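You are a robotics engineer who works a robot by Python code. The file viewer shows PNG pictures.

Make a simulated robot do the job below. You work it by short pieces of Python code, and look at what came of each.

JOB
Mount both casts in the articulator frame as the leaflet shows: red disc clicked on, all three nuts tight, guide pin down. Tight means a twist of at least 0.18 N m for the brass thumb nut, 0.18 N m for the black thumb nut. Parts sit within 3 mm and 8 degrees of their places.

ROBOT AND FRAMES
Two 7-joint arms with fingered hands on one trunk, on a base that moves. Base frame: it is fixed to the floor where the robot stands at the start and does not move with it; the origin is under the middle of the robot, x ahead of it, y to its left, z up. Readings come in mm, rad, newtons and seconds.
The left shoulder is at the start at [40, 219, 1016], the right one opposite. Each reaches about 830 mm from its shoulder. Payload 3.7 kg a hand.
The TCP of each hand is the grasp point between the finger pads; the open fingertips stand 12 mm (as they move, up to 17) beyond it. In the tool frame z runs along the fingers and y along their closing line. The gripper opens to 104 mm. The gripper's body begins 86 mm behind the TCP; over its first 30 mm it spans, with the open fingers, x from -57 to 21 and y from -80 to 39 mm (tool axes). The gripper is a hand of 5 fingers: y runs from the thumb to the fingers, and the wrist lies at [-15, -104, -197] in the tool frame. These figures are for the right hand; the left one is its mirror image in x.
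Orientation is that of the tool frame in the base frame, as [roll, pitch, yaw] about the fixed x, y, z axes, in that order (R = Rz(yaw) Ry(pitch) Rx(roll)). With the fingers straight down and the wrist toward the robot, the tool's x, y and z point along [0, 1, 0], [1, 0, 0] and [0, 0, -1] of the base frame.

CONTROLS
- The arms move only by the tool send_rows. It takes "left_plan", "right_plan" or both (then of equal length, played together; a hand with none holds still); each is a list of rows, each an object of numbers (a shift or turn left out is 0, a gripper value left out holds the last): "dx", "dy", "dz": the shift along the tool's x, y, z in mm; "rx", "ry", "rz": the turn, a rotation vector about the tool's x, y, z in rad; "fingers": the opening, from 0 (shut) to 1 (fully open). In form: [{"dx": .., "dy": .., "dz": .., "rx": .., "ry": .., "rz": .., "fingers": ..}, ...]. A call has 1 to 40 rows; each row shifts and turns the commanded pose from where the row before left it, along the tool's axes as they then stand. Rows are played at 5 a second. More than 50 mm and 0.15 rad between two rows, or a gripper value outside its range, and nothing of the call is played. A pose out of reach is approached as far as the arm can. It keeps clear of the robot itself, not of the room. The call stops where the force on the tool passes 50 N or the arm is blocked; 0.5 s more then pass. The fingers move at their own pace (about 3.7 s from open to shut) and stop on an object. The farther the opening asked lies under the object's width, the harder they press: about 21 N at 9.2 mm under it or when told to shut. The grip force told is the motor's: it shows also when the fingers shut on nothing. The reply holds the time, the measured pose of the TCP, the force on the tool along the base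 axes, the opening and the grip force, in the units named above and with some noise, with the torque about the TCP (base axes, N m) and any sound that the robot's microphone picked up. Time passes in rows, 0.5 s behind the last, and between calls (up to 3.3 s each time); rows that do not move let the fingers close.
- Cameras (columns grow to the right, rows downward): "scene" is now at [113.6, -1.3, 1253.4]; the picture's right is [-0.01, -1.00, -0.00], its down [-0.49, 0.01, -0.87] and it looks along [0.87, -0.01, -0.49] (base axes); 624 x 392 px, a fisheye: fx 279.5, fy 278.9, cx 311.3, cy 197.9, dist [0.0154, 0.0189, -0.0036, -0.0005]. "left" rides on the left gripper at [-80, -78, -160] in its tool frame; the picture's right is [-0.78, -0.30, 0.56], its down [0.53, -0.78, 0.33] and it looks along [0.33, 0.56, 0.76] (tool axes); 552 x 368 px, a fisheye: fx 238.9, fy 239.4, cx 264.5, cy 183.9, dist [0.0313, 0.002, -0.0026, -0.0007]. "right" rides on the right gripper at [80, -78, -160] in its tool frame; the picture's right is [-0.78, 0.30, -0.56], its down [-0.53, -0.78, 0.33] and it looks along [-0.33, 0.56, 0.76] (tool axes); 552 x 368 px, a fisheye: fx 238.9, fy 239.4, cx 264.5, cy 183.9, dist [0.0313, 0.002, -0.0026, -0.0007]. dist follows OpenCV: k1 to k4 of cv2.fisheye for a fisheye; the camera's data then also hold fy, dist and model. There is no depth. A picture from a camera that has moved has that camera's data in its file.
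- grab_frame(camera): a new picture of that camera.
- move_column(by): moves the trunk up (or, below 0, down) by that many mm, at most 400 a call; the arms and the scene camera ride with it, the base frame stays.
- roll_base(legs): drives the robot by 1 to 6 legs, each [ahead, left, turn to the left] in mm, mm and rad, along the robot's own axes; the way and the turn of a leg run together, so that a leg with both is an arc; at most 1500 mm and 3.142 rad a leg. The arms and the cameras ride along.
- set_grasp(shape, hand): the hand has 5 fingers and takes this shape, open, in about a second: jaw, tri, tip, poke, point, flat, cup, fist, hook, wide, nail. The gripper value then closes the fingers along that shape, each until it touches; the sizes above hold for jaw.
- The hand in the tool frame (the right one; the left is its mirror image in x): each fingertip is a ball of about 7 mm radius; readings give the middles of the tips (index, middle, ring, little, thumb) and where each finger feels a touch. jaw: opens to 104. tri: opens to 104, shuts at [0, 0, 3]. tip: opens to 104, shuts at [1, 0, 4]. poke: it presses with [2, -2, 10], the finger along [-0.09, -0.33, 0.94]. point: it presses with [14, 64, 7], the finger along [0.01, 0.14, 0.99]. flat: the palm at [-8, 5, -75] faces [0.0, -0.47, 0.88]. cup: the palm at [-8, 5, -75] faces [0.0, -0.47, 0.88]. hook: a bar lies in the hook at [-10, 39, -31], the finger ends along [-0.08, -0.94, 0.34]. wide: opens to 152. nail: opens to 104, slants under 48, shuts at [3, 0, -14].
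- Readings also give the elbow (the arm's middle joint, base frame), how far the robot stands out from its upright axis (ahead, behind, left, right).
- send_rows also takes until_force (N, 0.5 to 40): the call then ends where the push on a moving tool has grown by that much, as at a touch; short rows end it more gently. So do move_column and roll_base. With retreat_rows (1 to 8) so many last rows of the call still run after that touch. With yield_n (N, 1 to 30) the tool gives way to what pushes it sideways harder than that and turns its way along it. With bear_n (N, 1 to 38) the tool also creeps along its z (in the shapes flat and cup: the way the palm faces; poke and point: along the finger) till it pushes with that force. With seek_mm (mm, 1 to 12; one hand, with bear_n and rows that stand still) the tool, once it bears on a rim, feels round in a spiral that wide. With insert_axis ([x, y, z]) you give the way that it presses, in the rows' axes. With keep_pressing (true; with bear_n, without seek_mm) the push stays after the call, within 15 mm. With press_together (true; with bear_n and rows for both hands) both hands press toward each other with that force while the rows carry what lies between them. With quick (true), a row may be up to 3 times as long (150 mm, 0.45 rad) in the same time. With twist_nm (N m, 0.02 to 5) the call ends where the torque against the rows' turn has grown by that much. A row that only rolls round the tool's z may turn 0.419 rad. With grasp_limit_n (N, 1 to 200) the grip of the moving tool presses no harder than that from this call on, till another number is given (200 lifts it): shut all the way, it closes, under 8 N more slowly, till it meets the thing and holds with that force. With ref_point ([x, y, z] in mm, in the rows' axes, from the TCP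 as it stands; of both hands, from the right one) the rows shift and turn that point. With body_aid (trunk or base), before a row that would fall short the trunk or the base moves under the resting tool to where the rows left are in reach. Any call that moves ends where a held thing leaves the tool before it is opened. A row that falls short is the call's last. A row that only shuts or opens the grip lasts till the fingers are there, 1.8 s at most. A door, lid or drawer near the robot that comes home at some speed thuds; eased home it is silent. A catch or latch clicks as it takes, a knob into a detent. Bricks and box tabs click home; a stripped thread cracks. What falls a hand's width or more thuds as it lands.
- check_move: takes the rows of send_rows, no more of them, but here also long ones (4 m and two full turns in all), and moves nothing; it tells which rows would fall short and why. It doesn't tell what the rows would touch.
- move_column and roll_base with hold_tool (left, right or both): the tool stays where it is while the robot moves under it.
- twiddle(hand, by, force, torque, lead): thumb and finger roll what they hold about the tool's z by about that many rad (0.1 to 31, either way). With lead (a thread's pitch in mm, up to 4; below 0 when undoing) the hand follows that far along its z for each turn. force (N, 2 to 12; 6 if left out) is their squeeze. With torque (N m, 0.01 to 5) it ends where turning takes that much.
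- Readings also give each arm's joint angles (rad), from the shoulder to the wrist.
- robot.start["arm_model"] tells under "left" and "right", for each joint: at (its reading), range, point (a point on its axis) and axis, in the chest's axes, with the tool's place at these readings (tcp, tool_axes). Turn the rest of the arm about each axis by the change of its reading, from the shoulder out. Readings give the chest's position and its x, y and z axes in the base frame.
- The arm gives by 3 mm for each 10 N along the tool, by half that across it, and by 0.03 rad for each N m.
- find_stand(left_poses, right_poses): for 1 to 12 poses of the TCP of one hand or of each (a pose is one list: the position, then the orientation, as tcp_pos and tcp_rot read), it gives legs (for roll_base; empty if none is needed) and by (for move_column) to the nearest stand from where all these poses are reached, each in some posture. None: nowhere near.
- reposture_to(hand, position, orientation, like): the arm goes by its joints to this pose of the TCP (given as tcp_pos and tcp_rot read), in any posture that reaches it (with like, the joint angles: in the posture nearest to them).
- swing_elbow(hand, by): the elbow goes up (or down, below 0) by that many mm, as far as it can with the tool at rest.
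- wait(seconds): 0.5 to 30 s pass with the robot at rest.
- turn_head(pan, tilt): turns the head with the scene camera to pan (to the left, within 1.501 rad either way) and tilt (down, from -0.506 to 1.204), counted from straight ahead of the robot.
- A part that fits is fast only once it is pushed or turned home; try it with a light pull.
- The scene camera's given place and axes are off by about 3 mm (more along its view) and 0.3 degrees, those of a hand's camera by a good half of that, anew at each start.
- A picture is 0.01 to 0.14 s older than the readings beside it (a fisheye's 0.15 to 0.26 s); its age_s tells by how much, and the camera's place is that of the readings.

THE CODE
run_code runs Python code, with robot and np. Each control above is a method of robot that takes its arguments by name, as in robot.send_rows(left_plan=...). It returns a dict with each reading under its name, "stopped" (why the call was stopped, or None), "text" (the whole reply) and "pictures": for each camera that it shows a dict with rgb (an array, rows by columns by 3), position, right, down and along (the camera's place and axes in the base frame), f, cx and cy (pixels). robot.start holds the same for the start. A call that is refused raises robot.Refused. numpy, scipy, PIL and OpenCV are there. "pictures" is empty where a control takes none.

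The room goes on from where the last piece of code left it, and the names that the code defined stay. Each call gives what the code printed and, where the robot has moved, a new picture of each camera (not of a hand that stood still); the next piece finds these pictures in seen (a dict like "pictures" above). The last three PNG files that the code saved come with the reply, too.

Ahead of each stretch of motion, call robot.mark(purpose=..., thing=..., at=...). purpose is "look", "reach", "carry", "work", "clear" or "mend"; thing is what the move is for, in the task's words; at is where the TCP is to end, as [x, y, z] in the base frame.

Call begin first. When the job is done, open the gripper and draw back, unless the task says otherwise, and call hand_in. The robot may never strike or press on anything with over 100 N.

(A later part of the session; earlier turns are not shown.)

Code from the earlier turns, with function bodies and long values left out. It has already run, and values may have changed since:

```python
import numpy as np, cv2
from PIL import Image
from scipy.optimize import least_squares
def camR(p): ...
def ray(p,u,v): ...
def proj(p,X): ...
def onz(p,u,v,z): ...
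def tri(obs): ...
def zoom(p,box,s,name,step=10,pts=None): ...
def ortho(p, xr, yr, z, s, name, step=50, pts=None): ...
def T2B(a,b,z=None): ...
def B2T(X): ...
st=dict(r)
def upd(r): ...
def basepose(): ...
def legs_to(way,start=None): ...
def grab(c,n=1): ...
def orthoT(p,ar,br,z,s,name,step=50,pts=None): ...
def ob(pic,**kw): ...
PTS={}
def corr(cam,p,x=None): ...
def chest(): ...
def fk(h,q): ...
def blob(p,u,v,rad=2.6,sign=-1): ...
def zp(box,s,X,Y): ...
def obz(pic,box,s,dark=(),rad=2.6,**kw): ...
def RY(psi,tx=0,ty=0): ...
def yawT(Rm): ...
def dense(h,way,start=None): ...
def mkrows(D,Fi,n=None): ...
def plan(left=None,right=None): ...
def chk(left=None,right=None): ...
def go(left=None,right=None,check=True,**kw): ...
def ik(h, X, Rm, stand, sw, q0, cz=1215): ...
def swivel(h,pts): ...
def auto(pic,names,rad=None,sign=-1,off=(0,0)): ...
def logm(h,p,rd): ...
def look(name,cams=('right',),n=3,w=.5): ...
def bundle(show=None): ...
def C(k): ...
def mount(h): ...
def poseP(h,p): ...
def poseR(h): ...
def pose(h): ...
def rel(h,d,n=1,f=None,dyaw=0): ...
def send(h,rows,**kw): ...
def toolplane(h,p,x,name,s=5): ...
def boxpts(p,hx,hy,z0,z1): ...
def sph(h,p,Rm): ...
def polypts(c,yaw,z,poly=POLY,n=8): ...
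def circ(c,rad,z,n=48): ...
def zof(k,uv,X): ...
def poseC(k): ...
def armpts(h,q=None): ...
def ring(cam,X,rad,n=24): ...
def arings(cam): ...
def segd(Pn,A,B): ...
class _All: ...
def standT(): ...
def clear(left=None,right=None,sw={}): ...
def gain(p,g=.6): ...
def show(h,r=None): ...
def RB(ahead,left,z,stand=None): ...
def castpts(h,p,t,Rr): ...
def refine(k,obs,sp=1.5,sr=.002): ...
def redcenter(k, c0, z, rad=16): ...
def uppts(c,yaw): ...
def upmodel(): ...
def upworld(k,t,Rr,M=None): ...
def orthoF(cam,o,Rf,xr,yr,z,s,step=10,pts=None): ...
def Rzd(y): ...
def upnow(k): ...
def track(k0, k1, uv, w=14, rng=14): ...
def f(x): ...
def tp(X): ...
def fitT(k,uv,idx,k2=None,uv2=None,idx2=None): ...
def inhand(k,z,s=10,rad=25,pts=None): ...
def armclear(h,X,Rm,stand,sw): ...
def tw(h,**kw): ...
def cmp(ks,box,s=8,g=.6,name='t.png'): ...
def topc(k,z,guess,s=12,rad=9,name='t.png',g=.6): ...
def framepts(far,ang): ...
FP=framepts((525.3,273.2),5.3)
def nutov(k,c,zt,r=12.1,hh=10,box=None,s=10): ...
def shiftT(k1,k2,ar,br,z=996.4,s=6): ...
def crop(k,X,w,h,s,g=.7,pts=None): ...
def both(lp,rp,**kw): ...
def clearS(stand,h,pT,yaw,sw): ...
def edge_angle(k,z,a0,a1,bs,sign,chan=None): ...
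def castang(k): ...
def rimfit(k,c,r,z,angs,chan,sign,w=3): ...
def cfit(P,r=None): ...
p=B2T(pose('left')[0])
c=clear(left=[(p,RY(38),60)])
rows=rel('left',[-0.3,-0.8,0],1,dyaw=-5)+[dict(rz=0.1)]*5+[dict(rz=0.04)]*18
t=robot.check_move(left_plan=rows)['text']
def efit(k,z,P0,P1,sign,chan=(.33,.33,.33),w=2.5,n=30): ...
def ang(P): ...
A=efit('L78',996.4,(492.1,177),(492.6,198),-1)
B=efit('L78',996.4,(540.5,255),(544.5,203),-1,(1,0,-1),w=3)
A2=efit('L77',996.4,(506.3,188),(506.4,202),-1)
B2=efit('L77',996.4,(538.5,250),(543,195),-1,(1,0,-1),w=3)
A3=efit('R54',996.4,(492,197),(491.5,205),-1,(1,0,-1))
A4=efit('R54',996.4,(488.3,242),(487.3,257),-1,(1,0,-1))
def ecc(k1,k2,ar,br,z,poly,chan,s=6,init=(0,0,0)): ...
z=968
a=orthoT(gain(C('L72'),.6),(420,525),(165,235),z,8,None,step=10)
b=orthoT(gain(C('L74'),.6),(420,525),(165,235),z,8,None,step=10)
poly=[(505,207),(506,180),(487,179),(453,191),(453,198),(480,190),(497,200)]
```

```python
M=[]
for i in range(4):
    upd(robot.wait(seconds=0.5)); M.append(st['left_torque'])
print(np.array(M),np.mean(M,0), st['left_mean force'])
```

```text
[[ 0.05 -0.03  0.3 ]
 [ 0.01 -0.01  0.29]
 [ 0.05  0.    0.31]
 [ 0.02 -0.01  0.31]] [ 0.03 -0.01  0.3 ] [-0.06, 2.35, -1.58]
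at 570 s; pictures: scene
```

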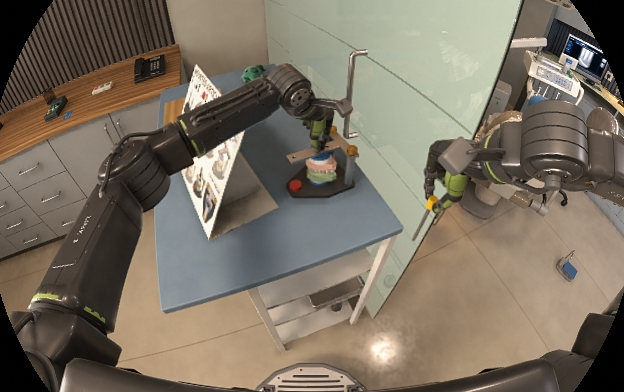

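```python
look('79',('right','scene'),n=6,w=0)
p0,Rm=poseC('R79')
def pinpts(p0,Rm,top,tip):
    top=np.array(top,float); tip=np.array(tip,float); ax=(tip-top)/np.linalg.norm(tip-top); th=np.arange(12)*np.pi/6
    e1=np.cross([0,1,0],ax); e1/=np.linalg.norm(e1); e2=np.cross(ax,e1)
    L=[top+7.7*(np.cos(t)*e1+np.sin(t)*e2)+h*ax for t in th for h in (0,20)]+[top+(tip-top)*t for t in np.linspace(0,1,8)]
    return p0+np.array(L)@Rm.T
top=(1.5,-1.8,-5); tip=(1.5,-3,107)
pts=pinpts(p0,Rm,top,tip)
o=[crop(k,p0+Rm@np.array([0,0,45]),38,30,8,pts=pts) for k in ('R79','S79')]; print([x[1] for x in o])
Image.fromarray(np.hstack([x[0] for x in o])).save('a.png')
p1,R1=poseC('R67'); pts=pinpts(p1,R1,(2.3,-1.8,-5),(5,0,107))
o=[crop(k,p1+R1@np.array([0,0,95]),20,20,10,pts=np.vstack([pts,PTS['hold']])) for k in ('R67','S67','L67')]; print([x[1] for x in o])
Image.fromarray(np.hstack([x[0] for x in o])).save('t.png')
```

```text
[(np.int64(196), np.int64(207), np.int64(272), np.int64(267)), (np.int64(387), np.int64(187), np.int64(463), np.int64(247))]
[(np.int64(194), np.int64(223), np.int64(234), np.int64(263)), (np.int64(332), np.int64(158), np.int64(372), np.int64(198)), (np.int64(269), 0, np.int64(309), 40)]
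at 570 s; pictures: a.png, t.png
```

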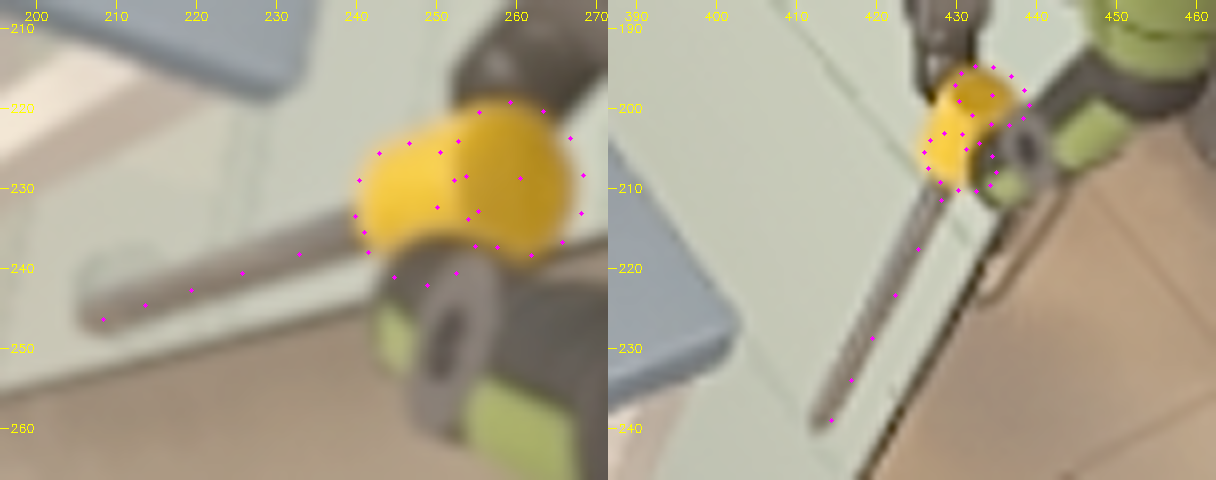

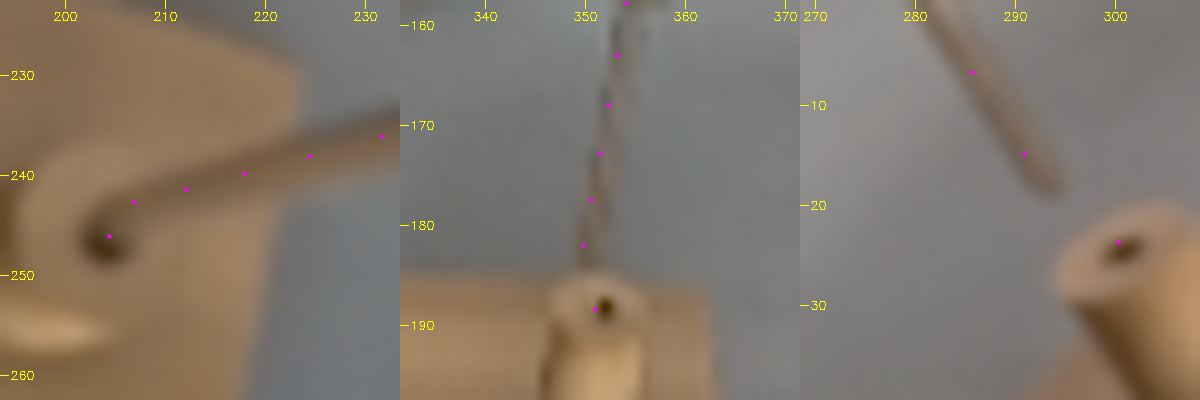

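```python
def toolpt(k,uv,z):
    p0,Rm=poseC(k); s=least_squares(lambda x:proj(C(k),p0+Rm@np.array([x[0],x[1],z]))-np.array(uv),[0.,0.]); return np.r_[s.x,z]
top=toolpt('R79',(259.7,229.3),-4.5); tip=toolpt('R79',(207.5,246.1),111); print(top,tip)
orthoT(gain(C('L78'),.8),(375,425),(190,240),996.4,12,'a.png',step=5,pts=[FP['nose']])
H=np.array([397.3,215.5]); hd=standT()[2]; pl=B2T(pose('left')[0]); pr=B2T(pose('right')[0])
Rg=RY(98); tgt=B2T(T2B(H[0],H[1],1008)-Rg@np.r_[tip[:2],112]); print(tgt)
lp=RB(365,215,1090)
LW=[(pl+[0,0,35],RY(45),90),((430,140,1070),RY(55),200),((345,45,1080),RY(52),220),((250,30,1095),RY(47),220),(lp,RY(hd-28),200),(lp+[0,0,.01],RY(hd-28),.005)]
RW=[(pr+[0,0,.01],None,.0065),((450,110,1140),RY(96),170),(tgt+[0,-5,15],Rg,150),(tgt,Rg,60)]
c=clear(LW,RW); ok=chk(LW,RW)
clearS(standT(),'right',(tgt[0],tgt[1],1016),98,95)
```

```text
[ 1.77 -2.37 -4.5 ] [  1.5   -2.21 111.  ]
[ 398.47  217.9  1120.  ]
clearance {'left-leaf': (32, 0.0), 'left-glass': (154, 0.03), 'right-leaf': (96, 1.0), 'right-glass': (89, 0.87), 'hh': (78, 0.33)} swivel {'left': 77, 'right': 92}
25 rows: ['every row is in reach']
(np.float64(201.5421490096333), np.float64(-355.8940041256368), np.float64(67.97211542489151)) right [ 398.  218. 1016.] 98 leaf 50.0 10 glass 83.0 12 c 0.0 q [ 1.62  0.24 -1.65  1.28 -1.87  0.97 -2.51]
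at 570 s; pictures: scene, a.png
```

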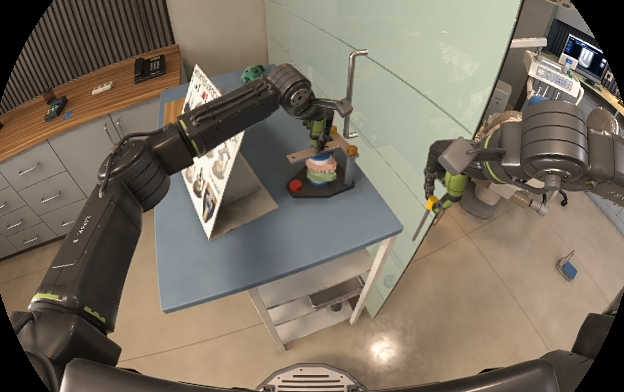

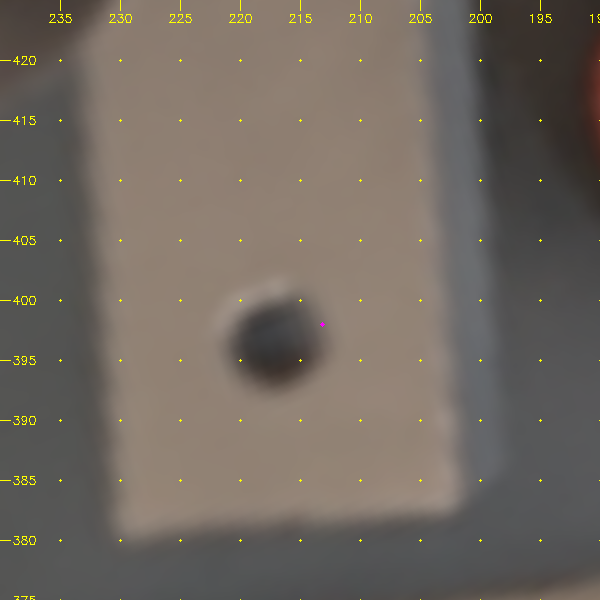

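```python
robot.mark(purpose="clear",thing="black thumb nut",at=[float(x) for x in T2B(*lp)])
r=send('left',[dict(fingers=0.40)])
H=np.array([397.0,215.8]); tgt=B2T(T2B(H[0],H[1],1006)-Rg@np.r_[tip[:2],112])
pl=B2T(pose('left')[0]); pr=B2T(pose('right')[0]); LW[0]=(pl+[0,0,35],RY(45),90)
RW=[(pr+[0,0,.01],None,.0065),((450,110,1140),RY(96),170),(tgt+[0,-5,15],Rg,150),(tgt,Rg,60)]
robot.mark(purpose="carry",thing="guide pin to the nose hole of the T arm",at=[float(x) for x in T2B(tgt[0],tgt[1],1017)])
r=go(LW,RW)
look('80',('left','right','scene'),n=5)
p0,Rm=poseC('R80'); print(B2T(p0)); pts=np.vstack([pinpts(p0,Rm,top,tip),T2B(H[0],H[1],996.4)])
o=[crop(k,T2B(H[0],H[1],1005),20,20,10,pts=pts) for k in ('R80','S80','L80')]; bx=[x[1] for x in o]; print(bx)
Image.fromarray(np.hstack([x[0] for x in o])).save('t.png')
```

```text
left T [ 466.9   218.64 1012.57] read [ 466.84  216.65 1013.1 ] yaw 38.39 tilt [ 0.19 -0.12] F [ 0.35  0.37 -1.1 ] M [-0.01  0.03 -0.01] open 41.3 grip 0.1 
   q [1.447, 0.176, -1.361, 1.112, 1.112, -1.091, 0.452] elbow [  98.   65. 1180.]
   stopped: None t 572.0 {'left_mean force': [0.16, 0.94, -1.01], "left joints allow a turn about the tool's z of": [0.873, -1.396], 'stops so far': 1}
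left T [ 141.8    65.45 1087.54] read [ 141.67   64.78 1088.2 ] yaw 39.86 tilt [-0.33 -0.08] F [ 0.02  1.   -0.3 ] M [ 0.03 -0.    0.  ] open 41.2 grip 0.1 
   q [1.454, 1.323, -1.136, 2.414, 1.414, -1.271, 0.639] elbow [-231.  -35. 1216.]
   stopped: None t 577.9 {"left joints allow a turn about the tool's z of": [3.665, -2.618], 'stops so far': 1}
right T [ 396.65  220.   1120.15] read [ 396.4   220.21 1120.3 ] yaw 97.77 tilt [-0.02 -0.09] F [ 0.17 -0.24 -0.3 ] M [ 0.02 -0.02  0.  ] open 10.1 grip 11.8 
   q [1.826, 0.194, -1.658, 1.182, -1.637, 1.054, -2.611] elbow [ 572. -137. 1296.]
   stopped: None t 577.9 {'right_touch': [[1.4, 6.7, 3.6], None, None, None, [1.1, -9.4, 3.2]], "right joints allow a turn about the tool's z of": [1.396, -0.175], 'stops so far': 1}
[ 396.58  219.91 1120.14]
[(np.int64(186), np.int64(228), np.int64(226), np.int64(268)), (np.int64(274), np.int64(134), np.int64(314), np.int64(174)), (np.int64(244), np.int64(57), np.int64(284), np.int64(97))]
at 578 s; pictures: scene, right, left, t.png
```

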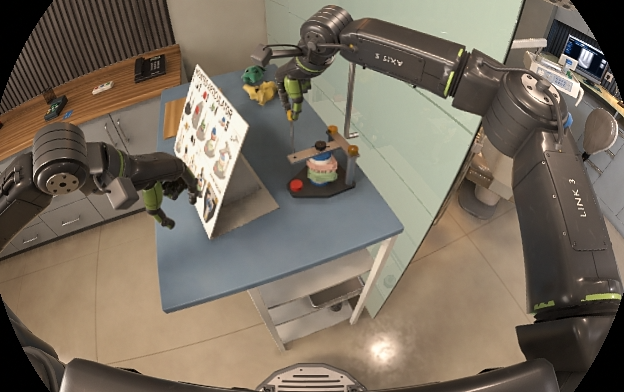

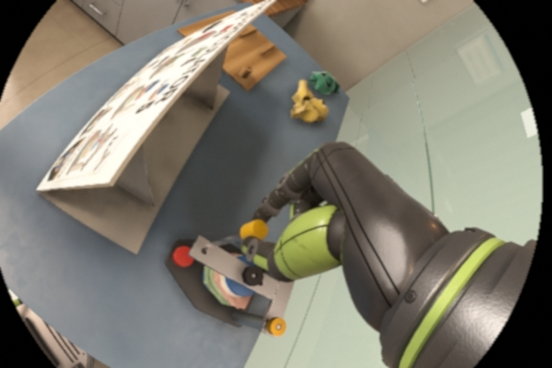

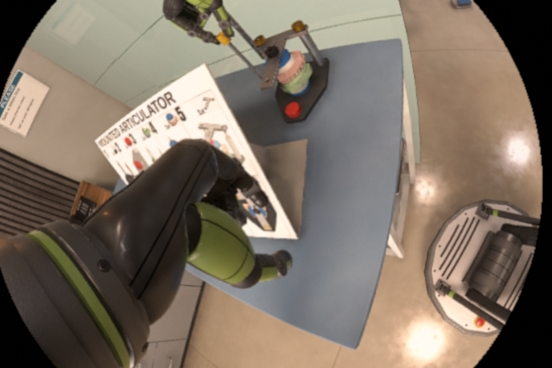

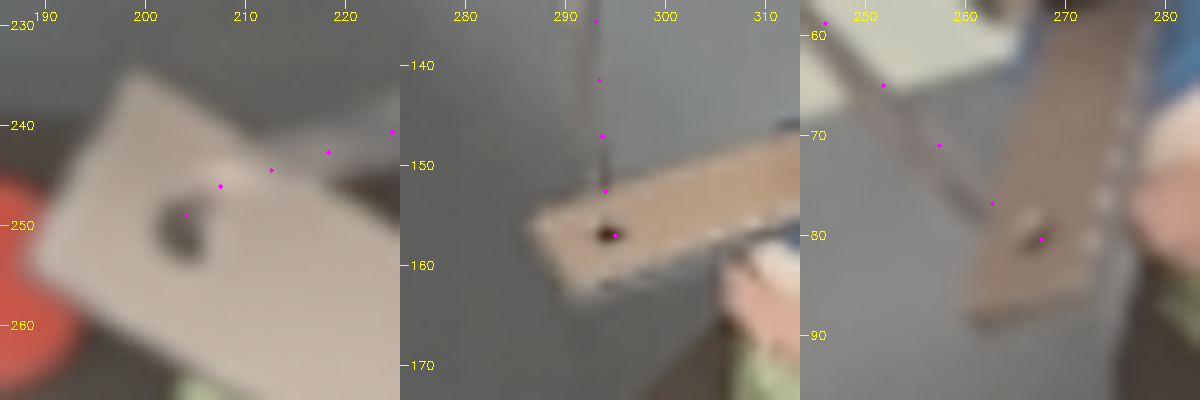

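```python
def stretch(im):
    f=im.astype(float); lo,hi=np.percentile(f,1),np.percentile(f,99.5); return np.clip((f-lo)/(hi-lo)*255,0,255).astype(np.uint8)
tz=B2T(p0)[2]-111.5
a=orthoT(C('R80'),(380,416),(198,234),996.4,14,None,step=5); b=orthoT(C('R80'),(380,416),(198,234),tz,14,None,step=5,pts=[B2T(p0+Rm@tip)])
Image.fromarray(np.hstack([stretch(a),stretch(b)])).save('a.png'); print(B2T(p0+Rm@tip),B2T(C('R80')['position']))
zoom(R80,(195,210,275,262),12,'b.png',pts=proj(C('R80'),pinpts(p0,Rm,top,tip))); Image.fromarray(stretch(np.array(Image.open('b.png')))).save('b.png')
```

```text
[ 395.55  217.57 1009.14] [ 327.05  133.   1279.9 ]
at 578 s; pictures: a.png, b.png
```

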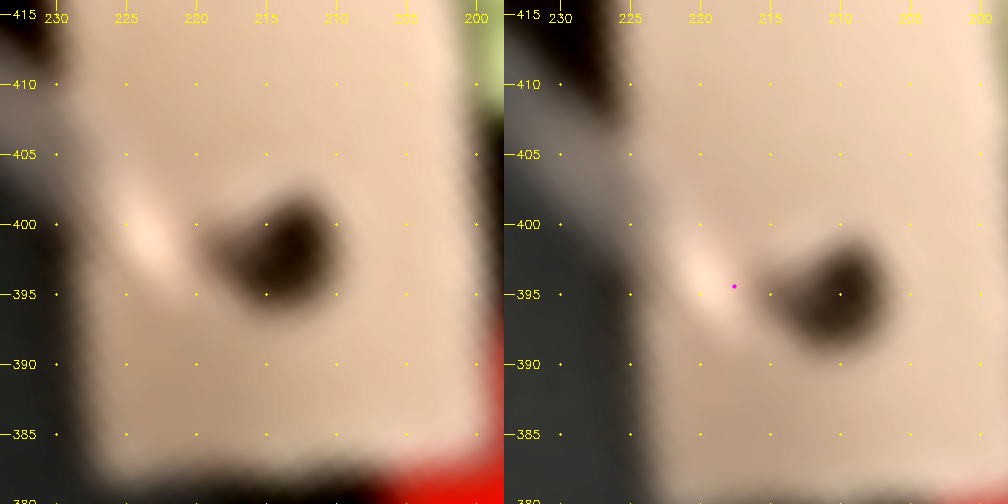

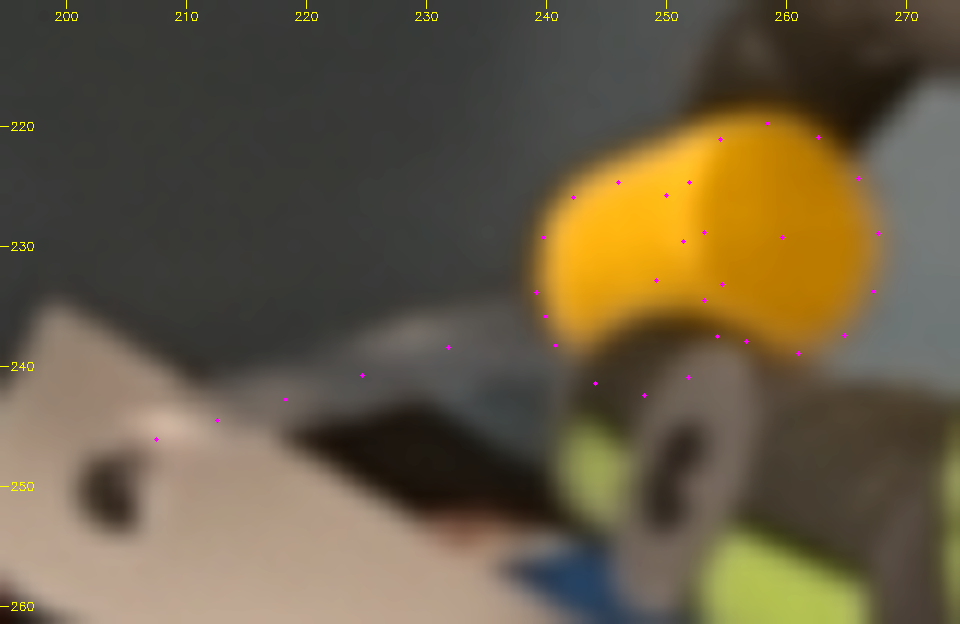

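```python
r=send('right',rel('right',[2.6,-3.4,-8],2))
look('81',('left','right','scene'),n=5)
p0,Rm=poseC('R81'); print(B2T(p0),B2T(p0+Rm@tip)); pts=np.vstack([pinpts(p0,Rm,top,tip)])
o=[crop(k,T2B(H[0],H[1],1005),16,16,12) for k in ('R81','S81','L81')]; bx=[x[1] for x in o]
Image.fromarray(np.hstack([stretch(x[0]) for x in o])).save('t.png')
tz=B2T(p0)[2]-111.5
a=orthoT(C('R81'),(380,416),(198,234),996.4,14,None,step=5); b=orthoT(C('R81'),(380,416),(198,234),tz,14,None,step=5,pts=[B2T(p0+Rm@tip)])
Image.fromarray(np.hstack([stretch(a),stretch(b)])).save('a.png')
```

```text
right T [ 399.89  217.36 1111.68] read [ 399.78  217.71 1109.7 ] yaw 97.84 tilt [-0.03 -0.09] F [0.74 1.02 0.8 ] M [-0.   -0.01 -0.01] open 10.1 grip 11.8 
   q [1.817, 0.211, -1.667, 1.213, -1.653, 1.042, -2.595] elbow [ 577. -140. 1295.]
   stopped: None t 579.1 {'right_touch': [[1.5, 7.5, 3.9], None, None, None, [0.6, -9.4, 2.8]], "right joints allow a turn about the tool's z of": [1.571, -0.175], 'stops so far': 1}
[ 399.72  217.55 1112.02] [ 398.77  215.25 1001.01]
at 580 s; pictures: scene, right, t.png, a.png
```

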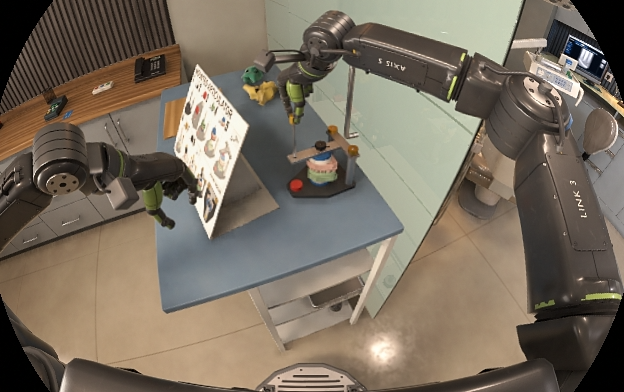

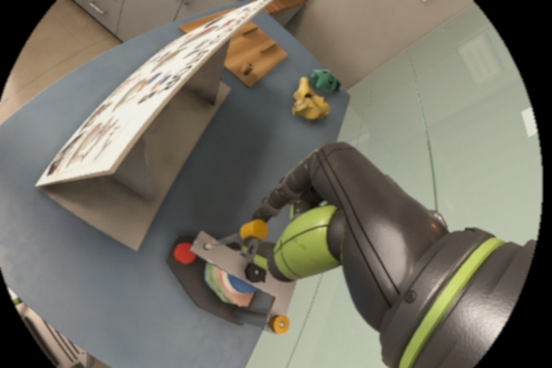

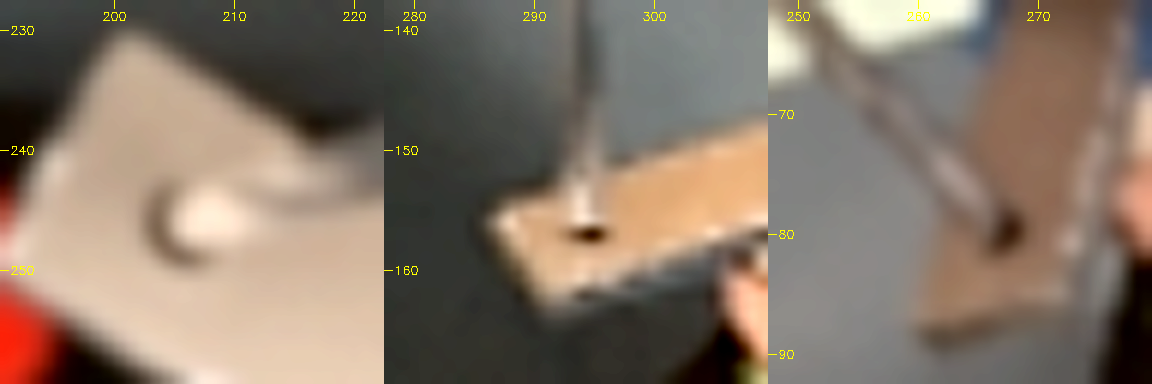

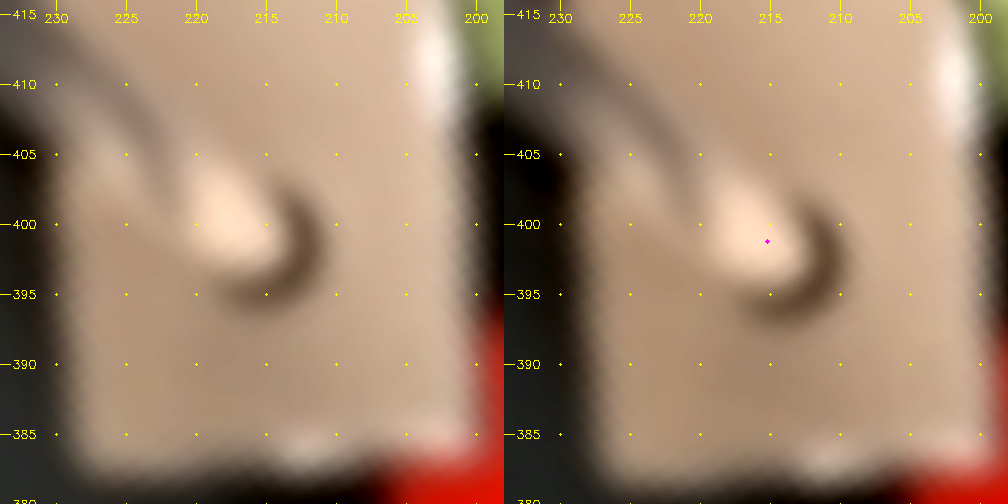

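```python
rows=rel('right',[-.3,0,-10],5)+rel('right',[0,0,-79],16)+rel('right',[0,0,-10],10)
print(robot.check_move(right_plan=rows)['text'])
r=send('right',rows,until_force=2.5); print(st['right_fingertips'])
look('82',('left','right','scene'),n=5); print(st['right_mean force'])
o=[crop(k,T2B(H[0],H[1],960),w,w,s) for k,w,s in (('R82',50,4),('S82',33,6),('L82',40,5))]
Image.fromarray(np.hstack([x[0][:396,:396] for x in o])).save('t.png')
```

```text
every row is in reach
right fingertips at the last pose, as now bent (base frame): [[633.0, 62.0, 1008.0], [635.0, 46.0, 1070.0], [649.0, 37.0, 1078.0], [658.0, 29.0, 1082.0], [621.0, 40.0, 1009.0]]
right T [ 399.42  216.89 1019.1 ] read [ 398.69  216.32 1016.9 ] yaw 97.86 tilt [-0.08 -0.14] F [-0.28 -0.81  2.  ] M [-0.03  0.    0.05] open 10.1 grip 12.1 
   q [1.677, 0.223, -1.751, 1.264, -1.799, 0.902, -2.496] elbow [ 584. -136. 1247.]
   stopped: stopped in row 29 (right hand): the force on the tool changed by as much as was asked; the commanded pose now lies on the row's line, as far along as the tool got t 586.0 {'right_touch': [[1.2, 6.8, 4.1], None, None, None, [0.7, -8.8, 2.9]], "right joints allow a turn about the tool's z of": [1.571, -0.175], 'stops so far': 1}
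[[1.6, 11.6, 4.0], [-7.7, -3.0, -58.4], [-25.2, -3.8, -66.0], [-36.7, -6.0, -70.6], [1.0, -13.6, 2.8]]
[0.16, -0.1, 1.48]
at 586 s; pictures: scene, right, t.png
```

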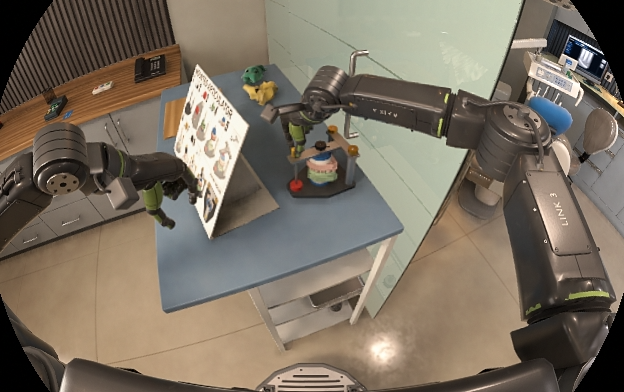

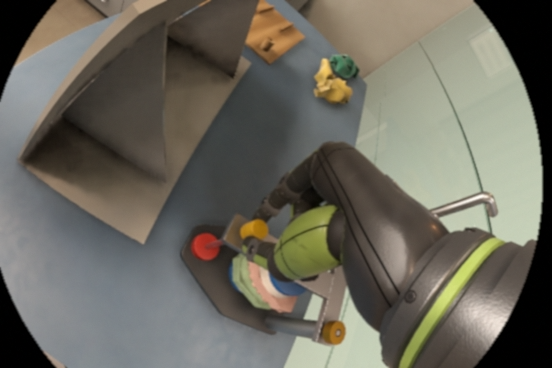

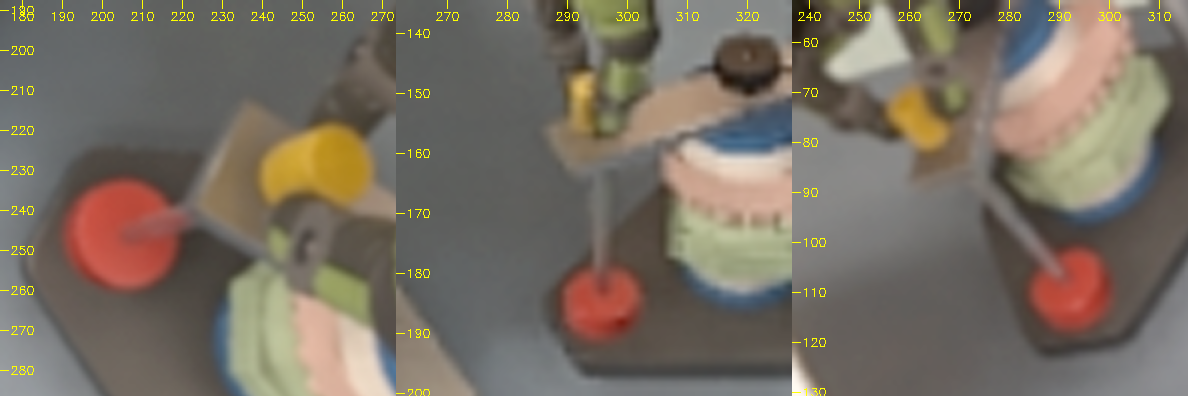

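```python
hd=standT()[2]; rp=RB(365,-190,1110)
robot.mark(purpose="clear",thing="guide pin",at=[float(x) for x in T2B(*rp)])
r=send('right',[dict(fingers=0.32)])
pr=B2T(pose('right')[0])
RW=[(pr+[0,0,35],RY(97),90),((420,185,1075),RY(93),150)]
c=clear(right=RW+[(rp,RY(hd+10),200)])
if c>25:
    r=go(right=RW)
    look('83',('left','right','scene'),n=6)
    orthoT(gain(C('R83'),.8),(370,560),(140,300),996.4,5,'a.png',step=10)
    o=[crop(k,T2B(460,215,955),w,w,s) for k,w,s in (('S83',50,6),('L83',60,5))]
    Image.fromarray(np.hstack([x[0][:600,:600] for x in o])).save('t.png')
```

```text
right T [ 399.55  216.94 1018.62] read [ 398.72  216.46 1016.4 ] yaw 97.86 tilt [-0.07 -0.15] F [-0.32 -1.09 -0.4 ] M [ 0.02  0.05 -0.01] open 35.0 grip 0.1 
   q [1.677, 0.223, -1.751, 1.264, -1.801, 0.901, -2.496] elbow [ 585. -133. 1246.]
   stopped: None t 588.0 {'right_mean force': [-0.09, 0.08, 0.54], "right joints allow a turn about the tool's z of": [1.571, -0.175], 'stops so far': 1}
clearance {'left-leaf': (83, 0.0), 'left-glass': (480, 0.0), 'right-leaf': (52, 0.0), 'right-glass': (84, 0.0), 'hh': (127, 0.0)} swivel {'left': 80, 'right': 101}
right T [ 418.42  185.01 1075.01] read [ 418.56  183.93 1073.6 ] yaw 93.04 tilt [-0.15 -0.15] F [-0.13 -0.34  0.2 ] M [-0.02 -0.01  0.  ] open 35.0 grip 0.1 
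   q [1.796, 0.337, -1.726, 1.445, -1.792, 1.019, -2.363] elbow [ 611. -161. 1282.]
   stopped: None t 589.8 {"right joints allow a turn about the tool's z of": [1.745, -0.349], 'stops so far': 1}
at 590 s; pictures: scene, right, a.png, t.png
```

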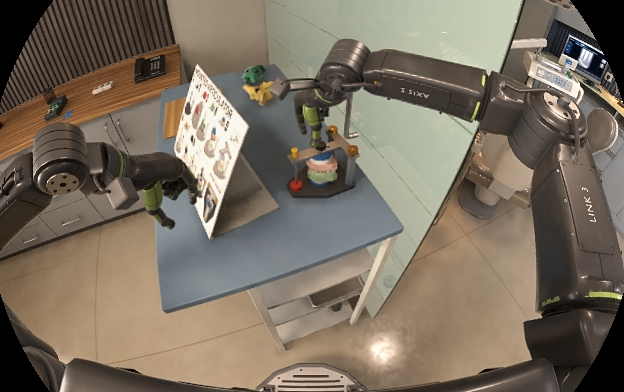

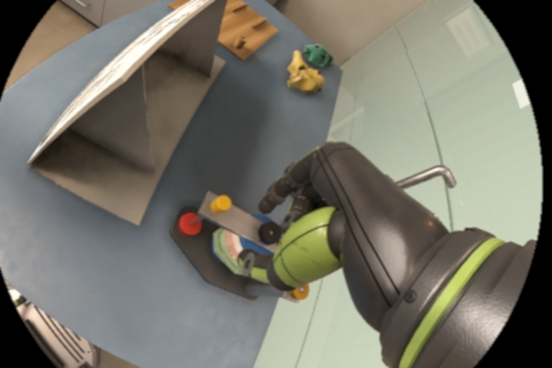

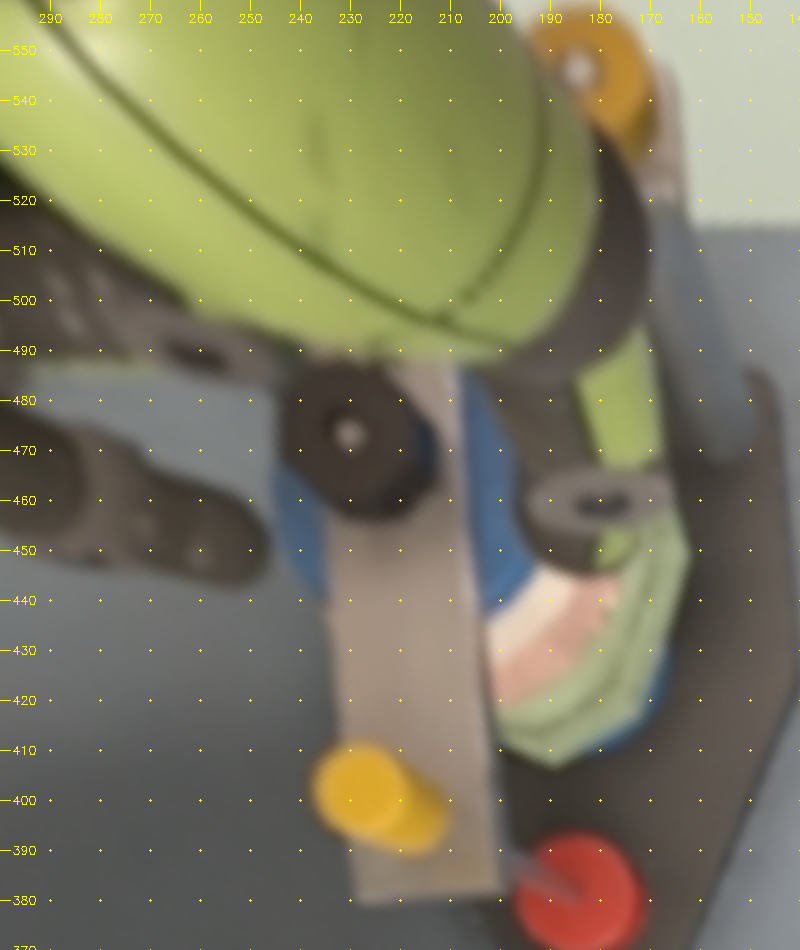

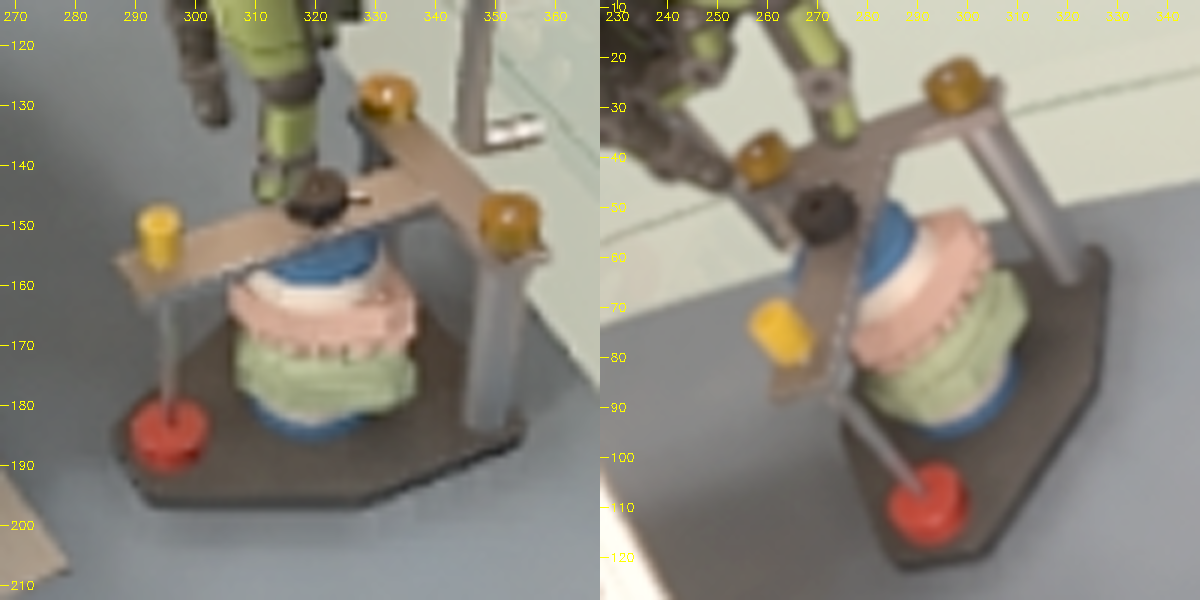

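```python
RW=[(np.array([518.5,-94,1120]),RY(78),200)]
if clear(right=RW)>25:
    r=go(right=RW)
    look('84',('left','right','scene'),n=8)
    ims=[orthoT(gain(C(k),.7),(400,550),(130,260),965,4,None,step=10) for k in ('R72','R78','R84')]
    Image.fromarray(np.hstack(ims)).save('a.png')
    ar,br=(380,580),(90,300)
    polyP=[(500,205),(500,165),(470,158),(440,172),(425,200),(440,205),(465,185),(485,200)]
    polyB=[(555,250),(555,150),(515,150),(512,250)]
    for k1 in ('R72','R78'):
        print(k1,'pink',ecc(k1,'R84',ar,br,965,polyP,(1,-1,0),s=4,init=(0,0,-3)),'frame',ecc(k1,'R84',ar,br,965,polyB,(1,0,-1),s=4))
    print('72->78',ecc('R72','R78',ar,br,965,polyP,(1,-1,0),s=4,init=(0,0,-3)))
    o=[crop(k,T2B(460,215,955),w,w,s) for k,w,s in (('S84',50,6),('R84',60,5))]
    Image.fromarray(np.hstack([x[0][:600,:600] for x in o])).save('t.png')
```

```text
clearance {'left-leaf': (83, 0.0), 'left-glass': (480, 0.0), 'right-leaf': (105, 0.05), 'right-glass': (89, 0.0), 'hh': (155, 0.0)} swivel {'left': 80, 'right': 101}
right T [ 520.82  -93.47 1119.56] read [ 520.14  -93.49 1119.8 ] yaw 78.01 tilt [0.09 0.23] F [ 0.77 -0.56  0.2 ] M [-0.01  0.01 -0.01] open 35.0 grip 0.0 
   q [2.093, 1.171, -1.681, 2.445, -1.733, 1.36, -2.002] elbow [ 730. -398. 1287.]
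   stopped: None t 592.9 {"right joints allow a turn about the tool's z of": [5.411, -0.698], 'stops so far': 1}
R72 pink (array([ 2.  ,  3.12, -5.21]), np.float64(0.675)) frame (array([ 1.6 ,  1.78, -0.47]), np.float64(0.549))
R78 pink (array([ 1.59, -1.39,  0.13]), np.float64(0.561)) frame (array([ 1.11, -2.34,  0.17]), np.float64(0.547))
72->78 (array([-0.1 ,  4.42, -4.73]), np.float64(0.674))
at 593 s; pictures: scene, right, a.png, t.png
```

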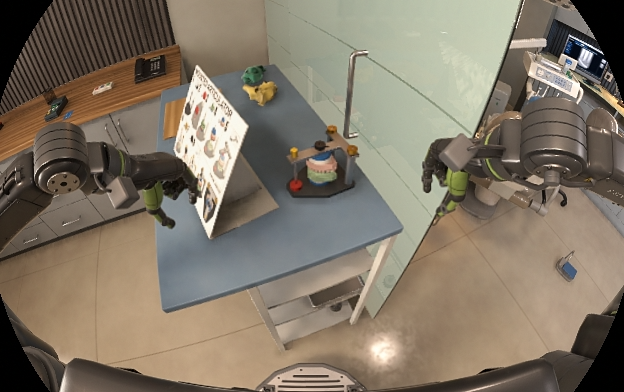

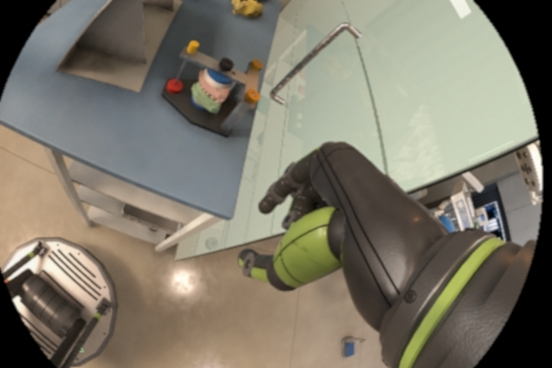

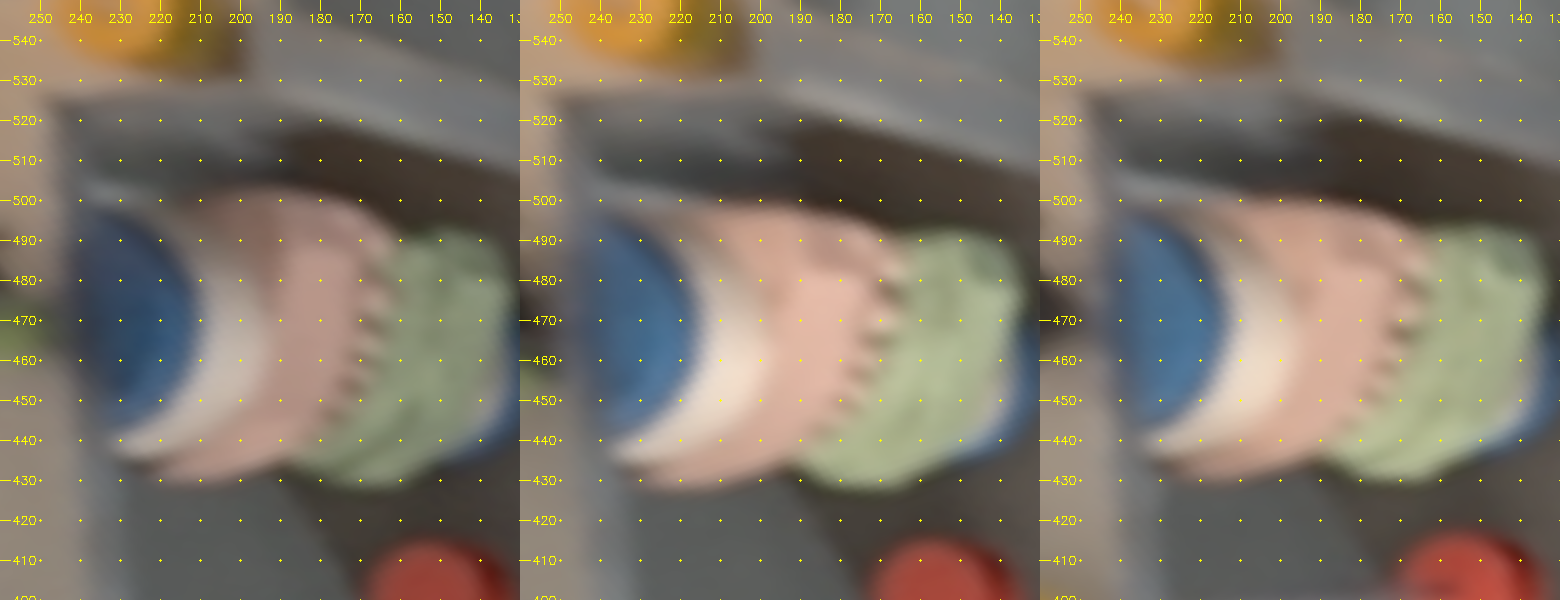

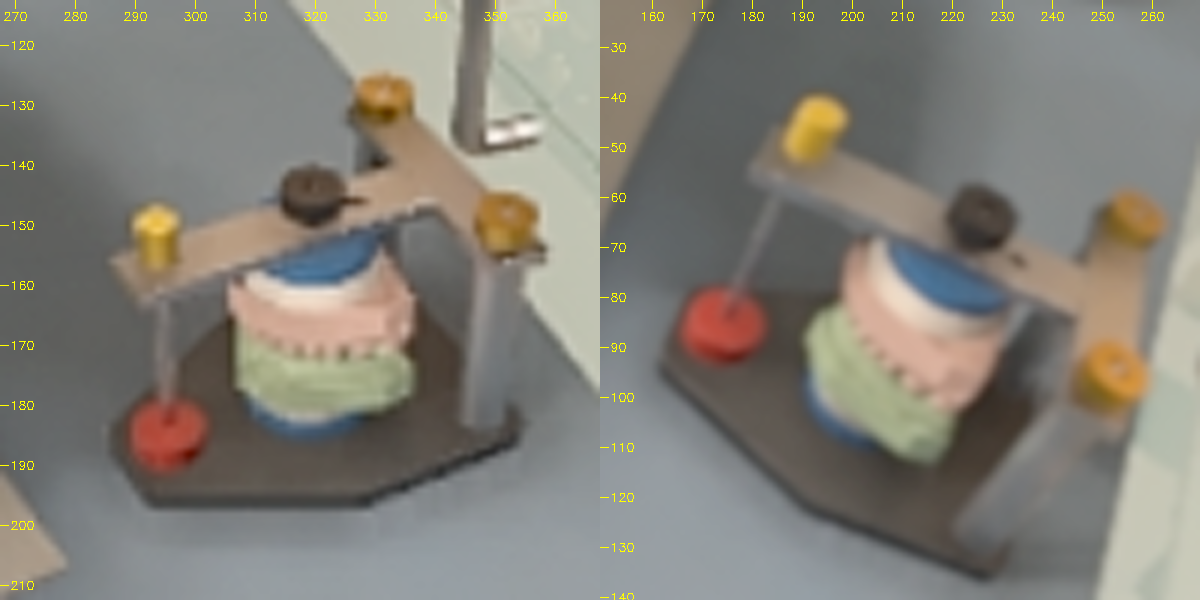

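Request:
hand_in()

```text
Handed in.
```

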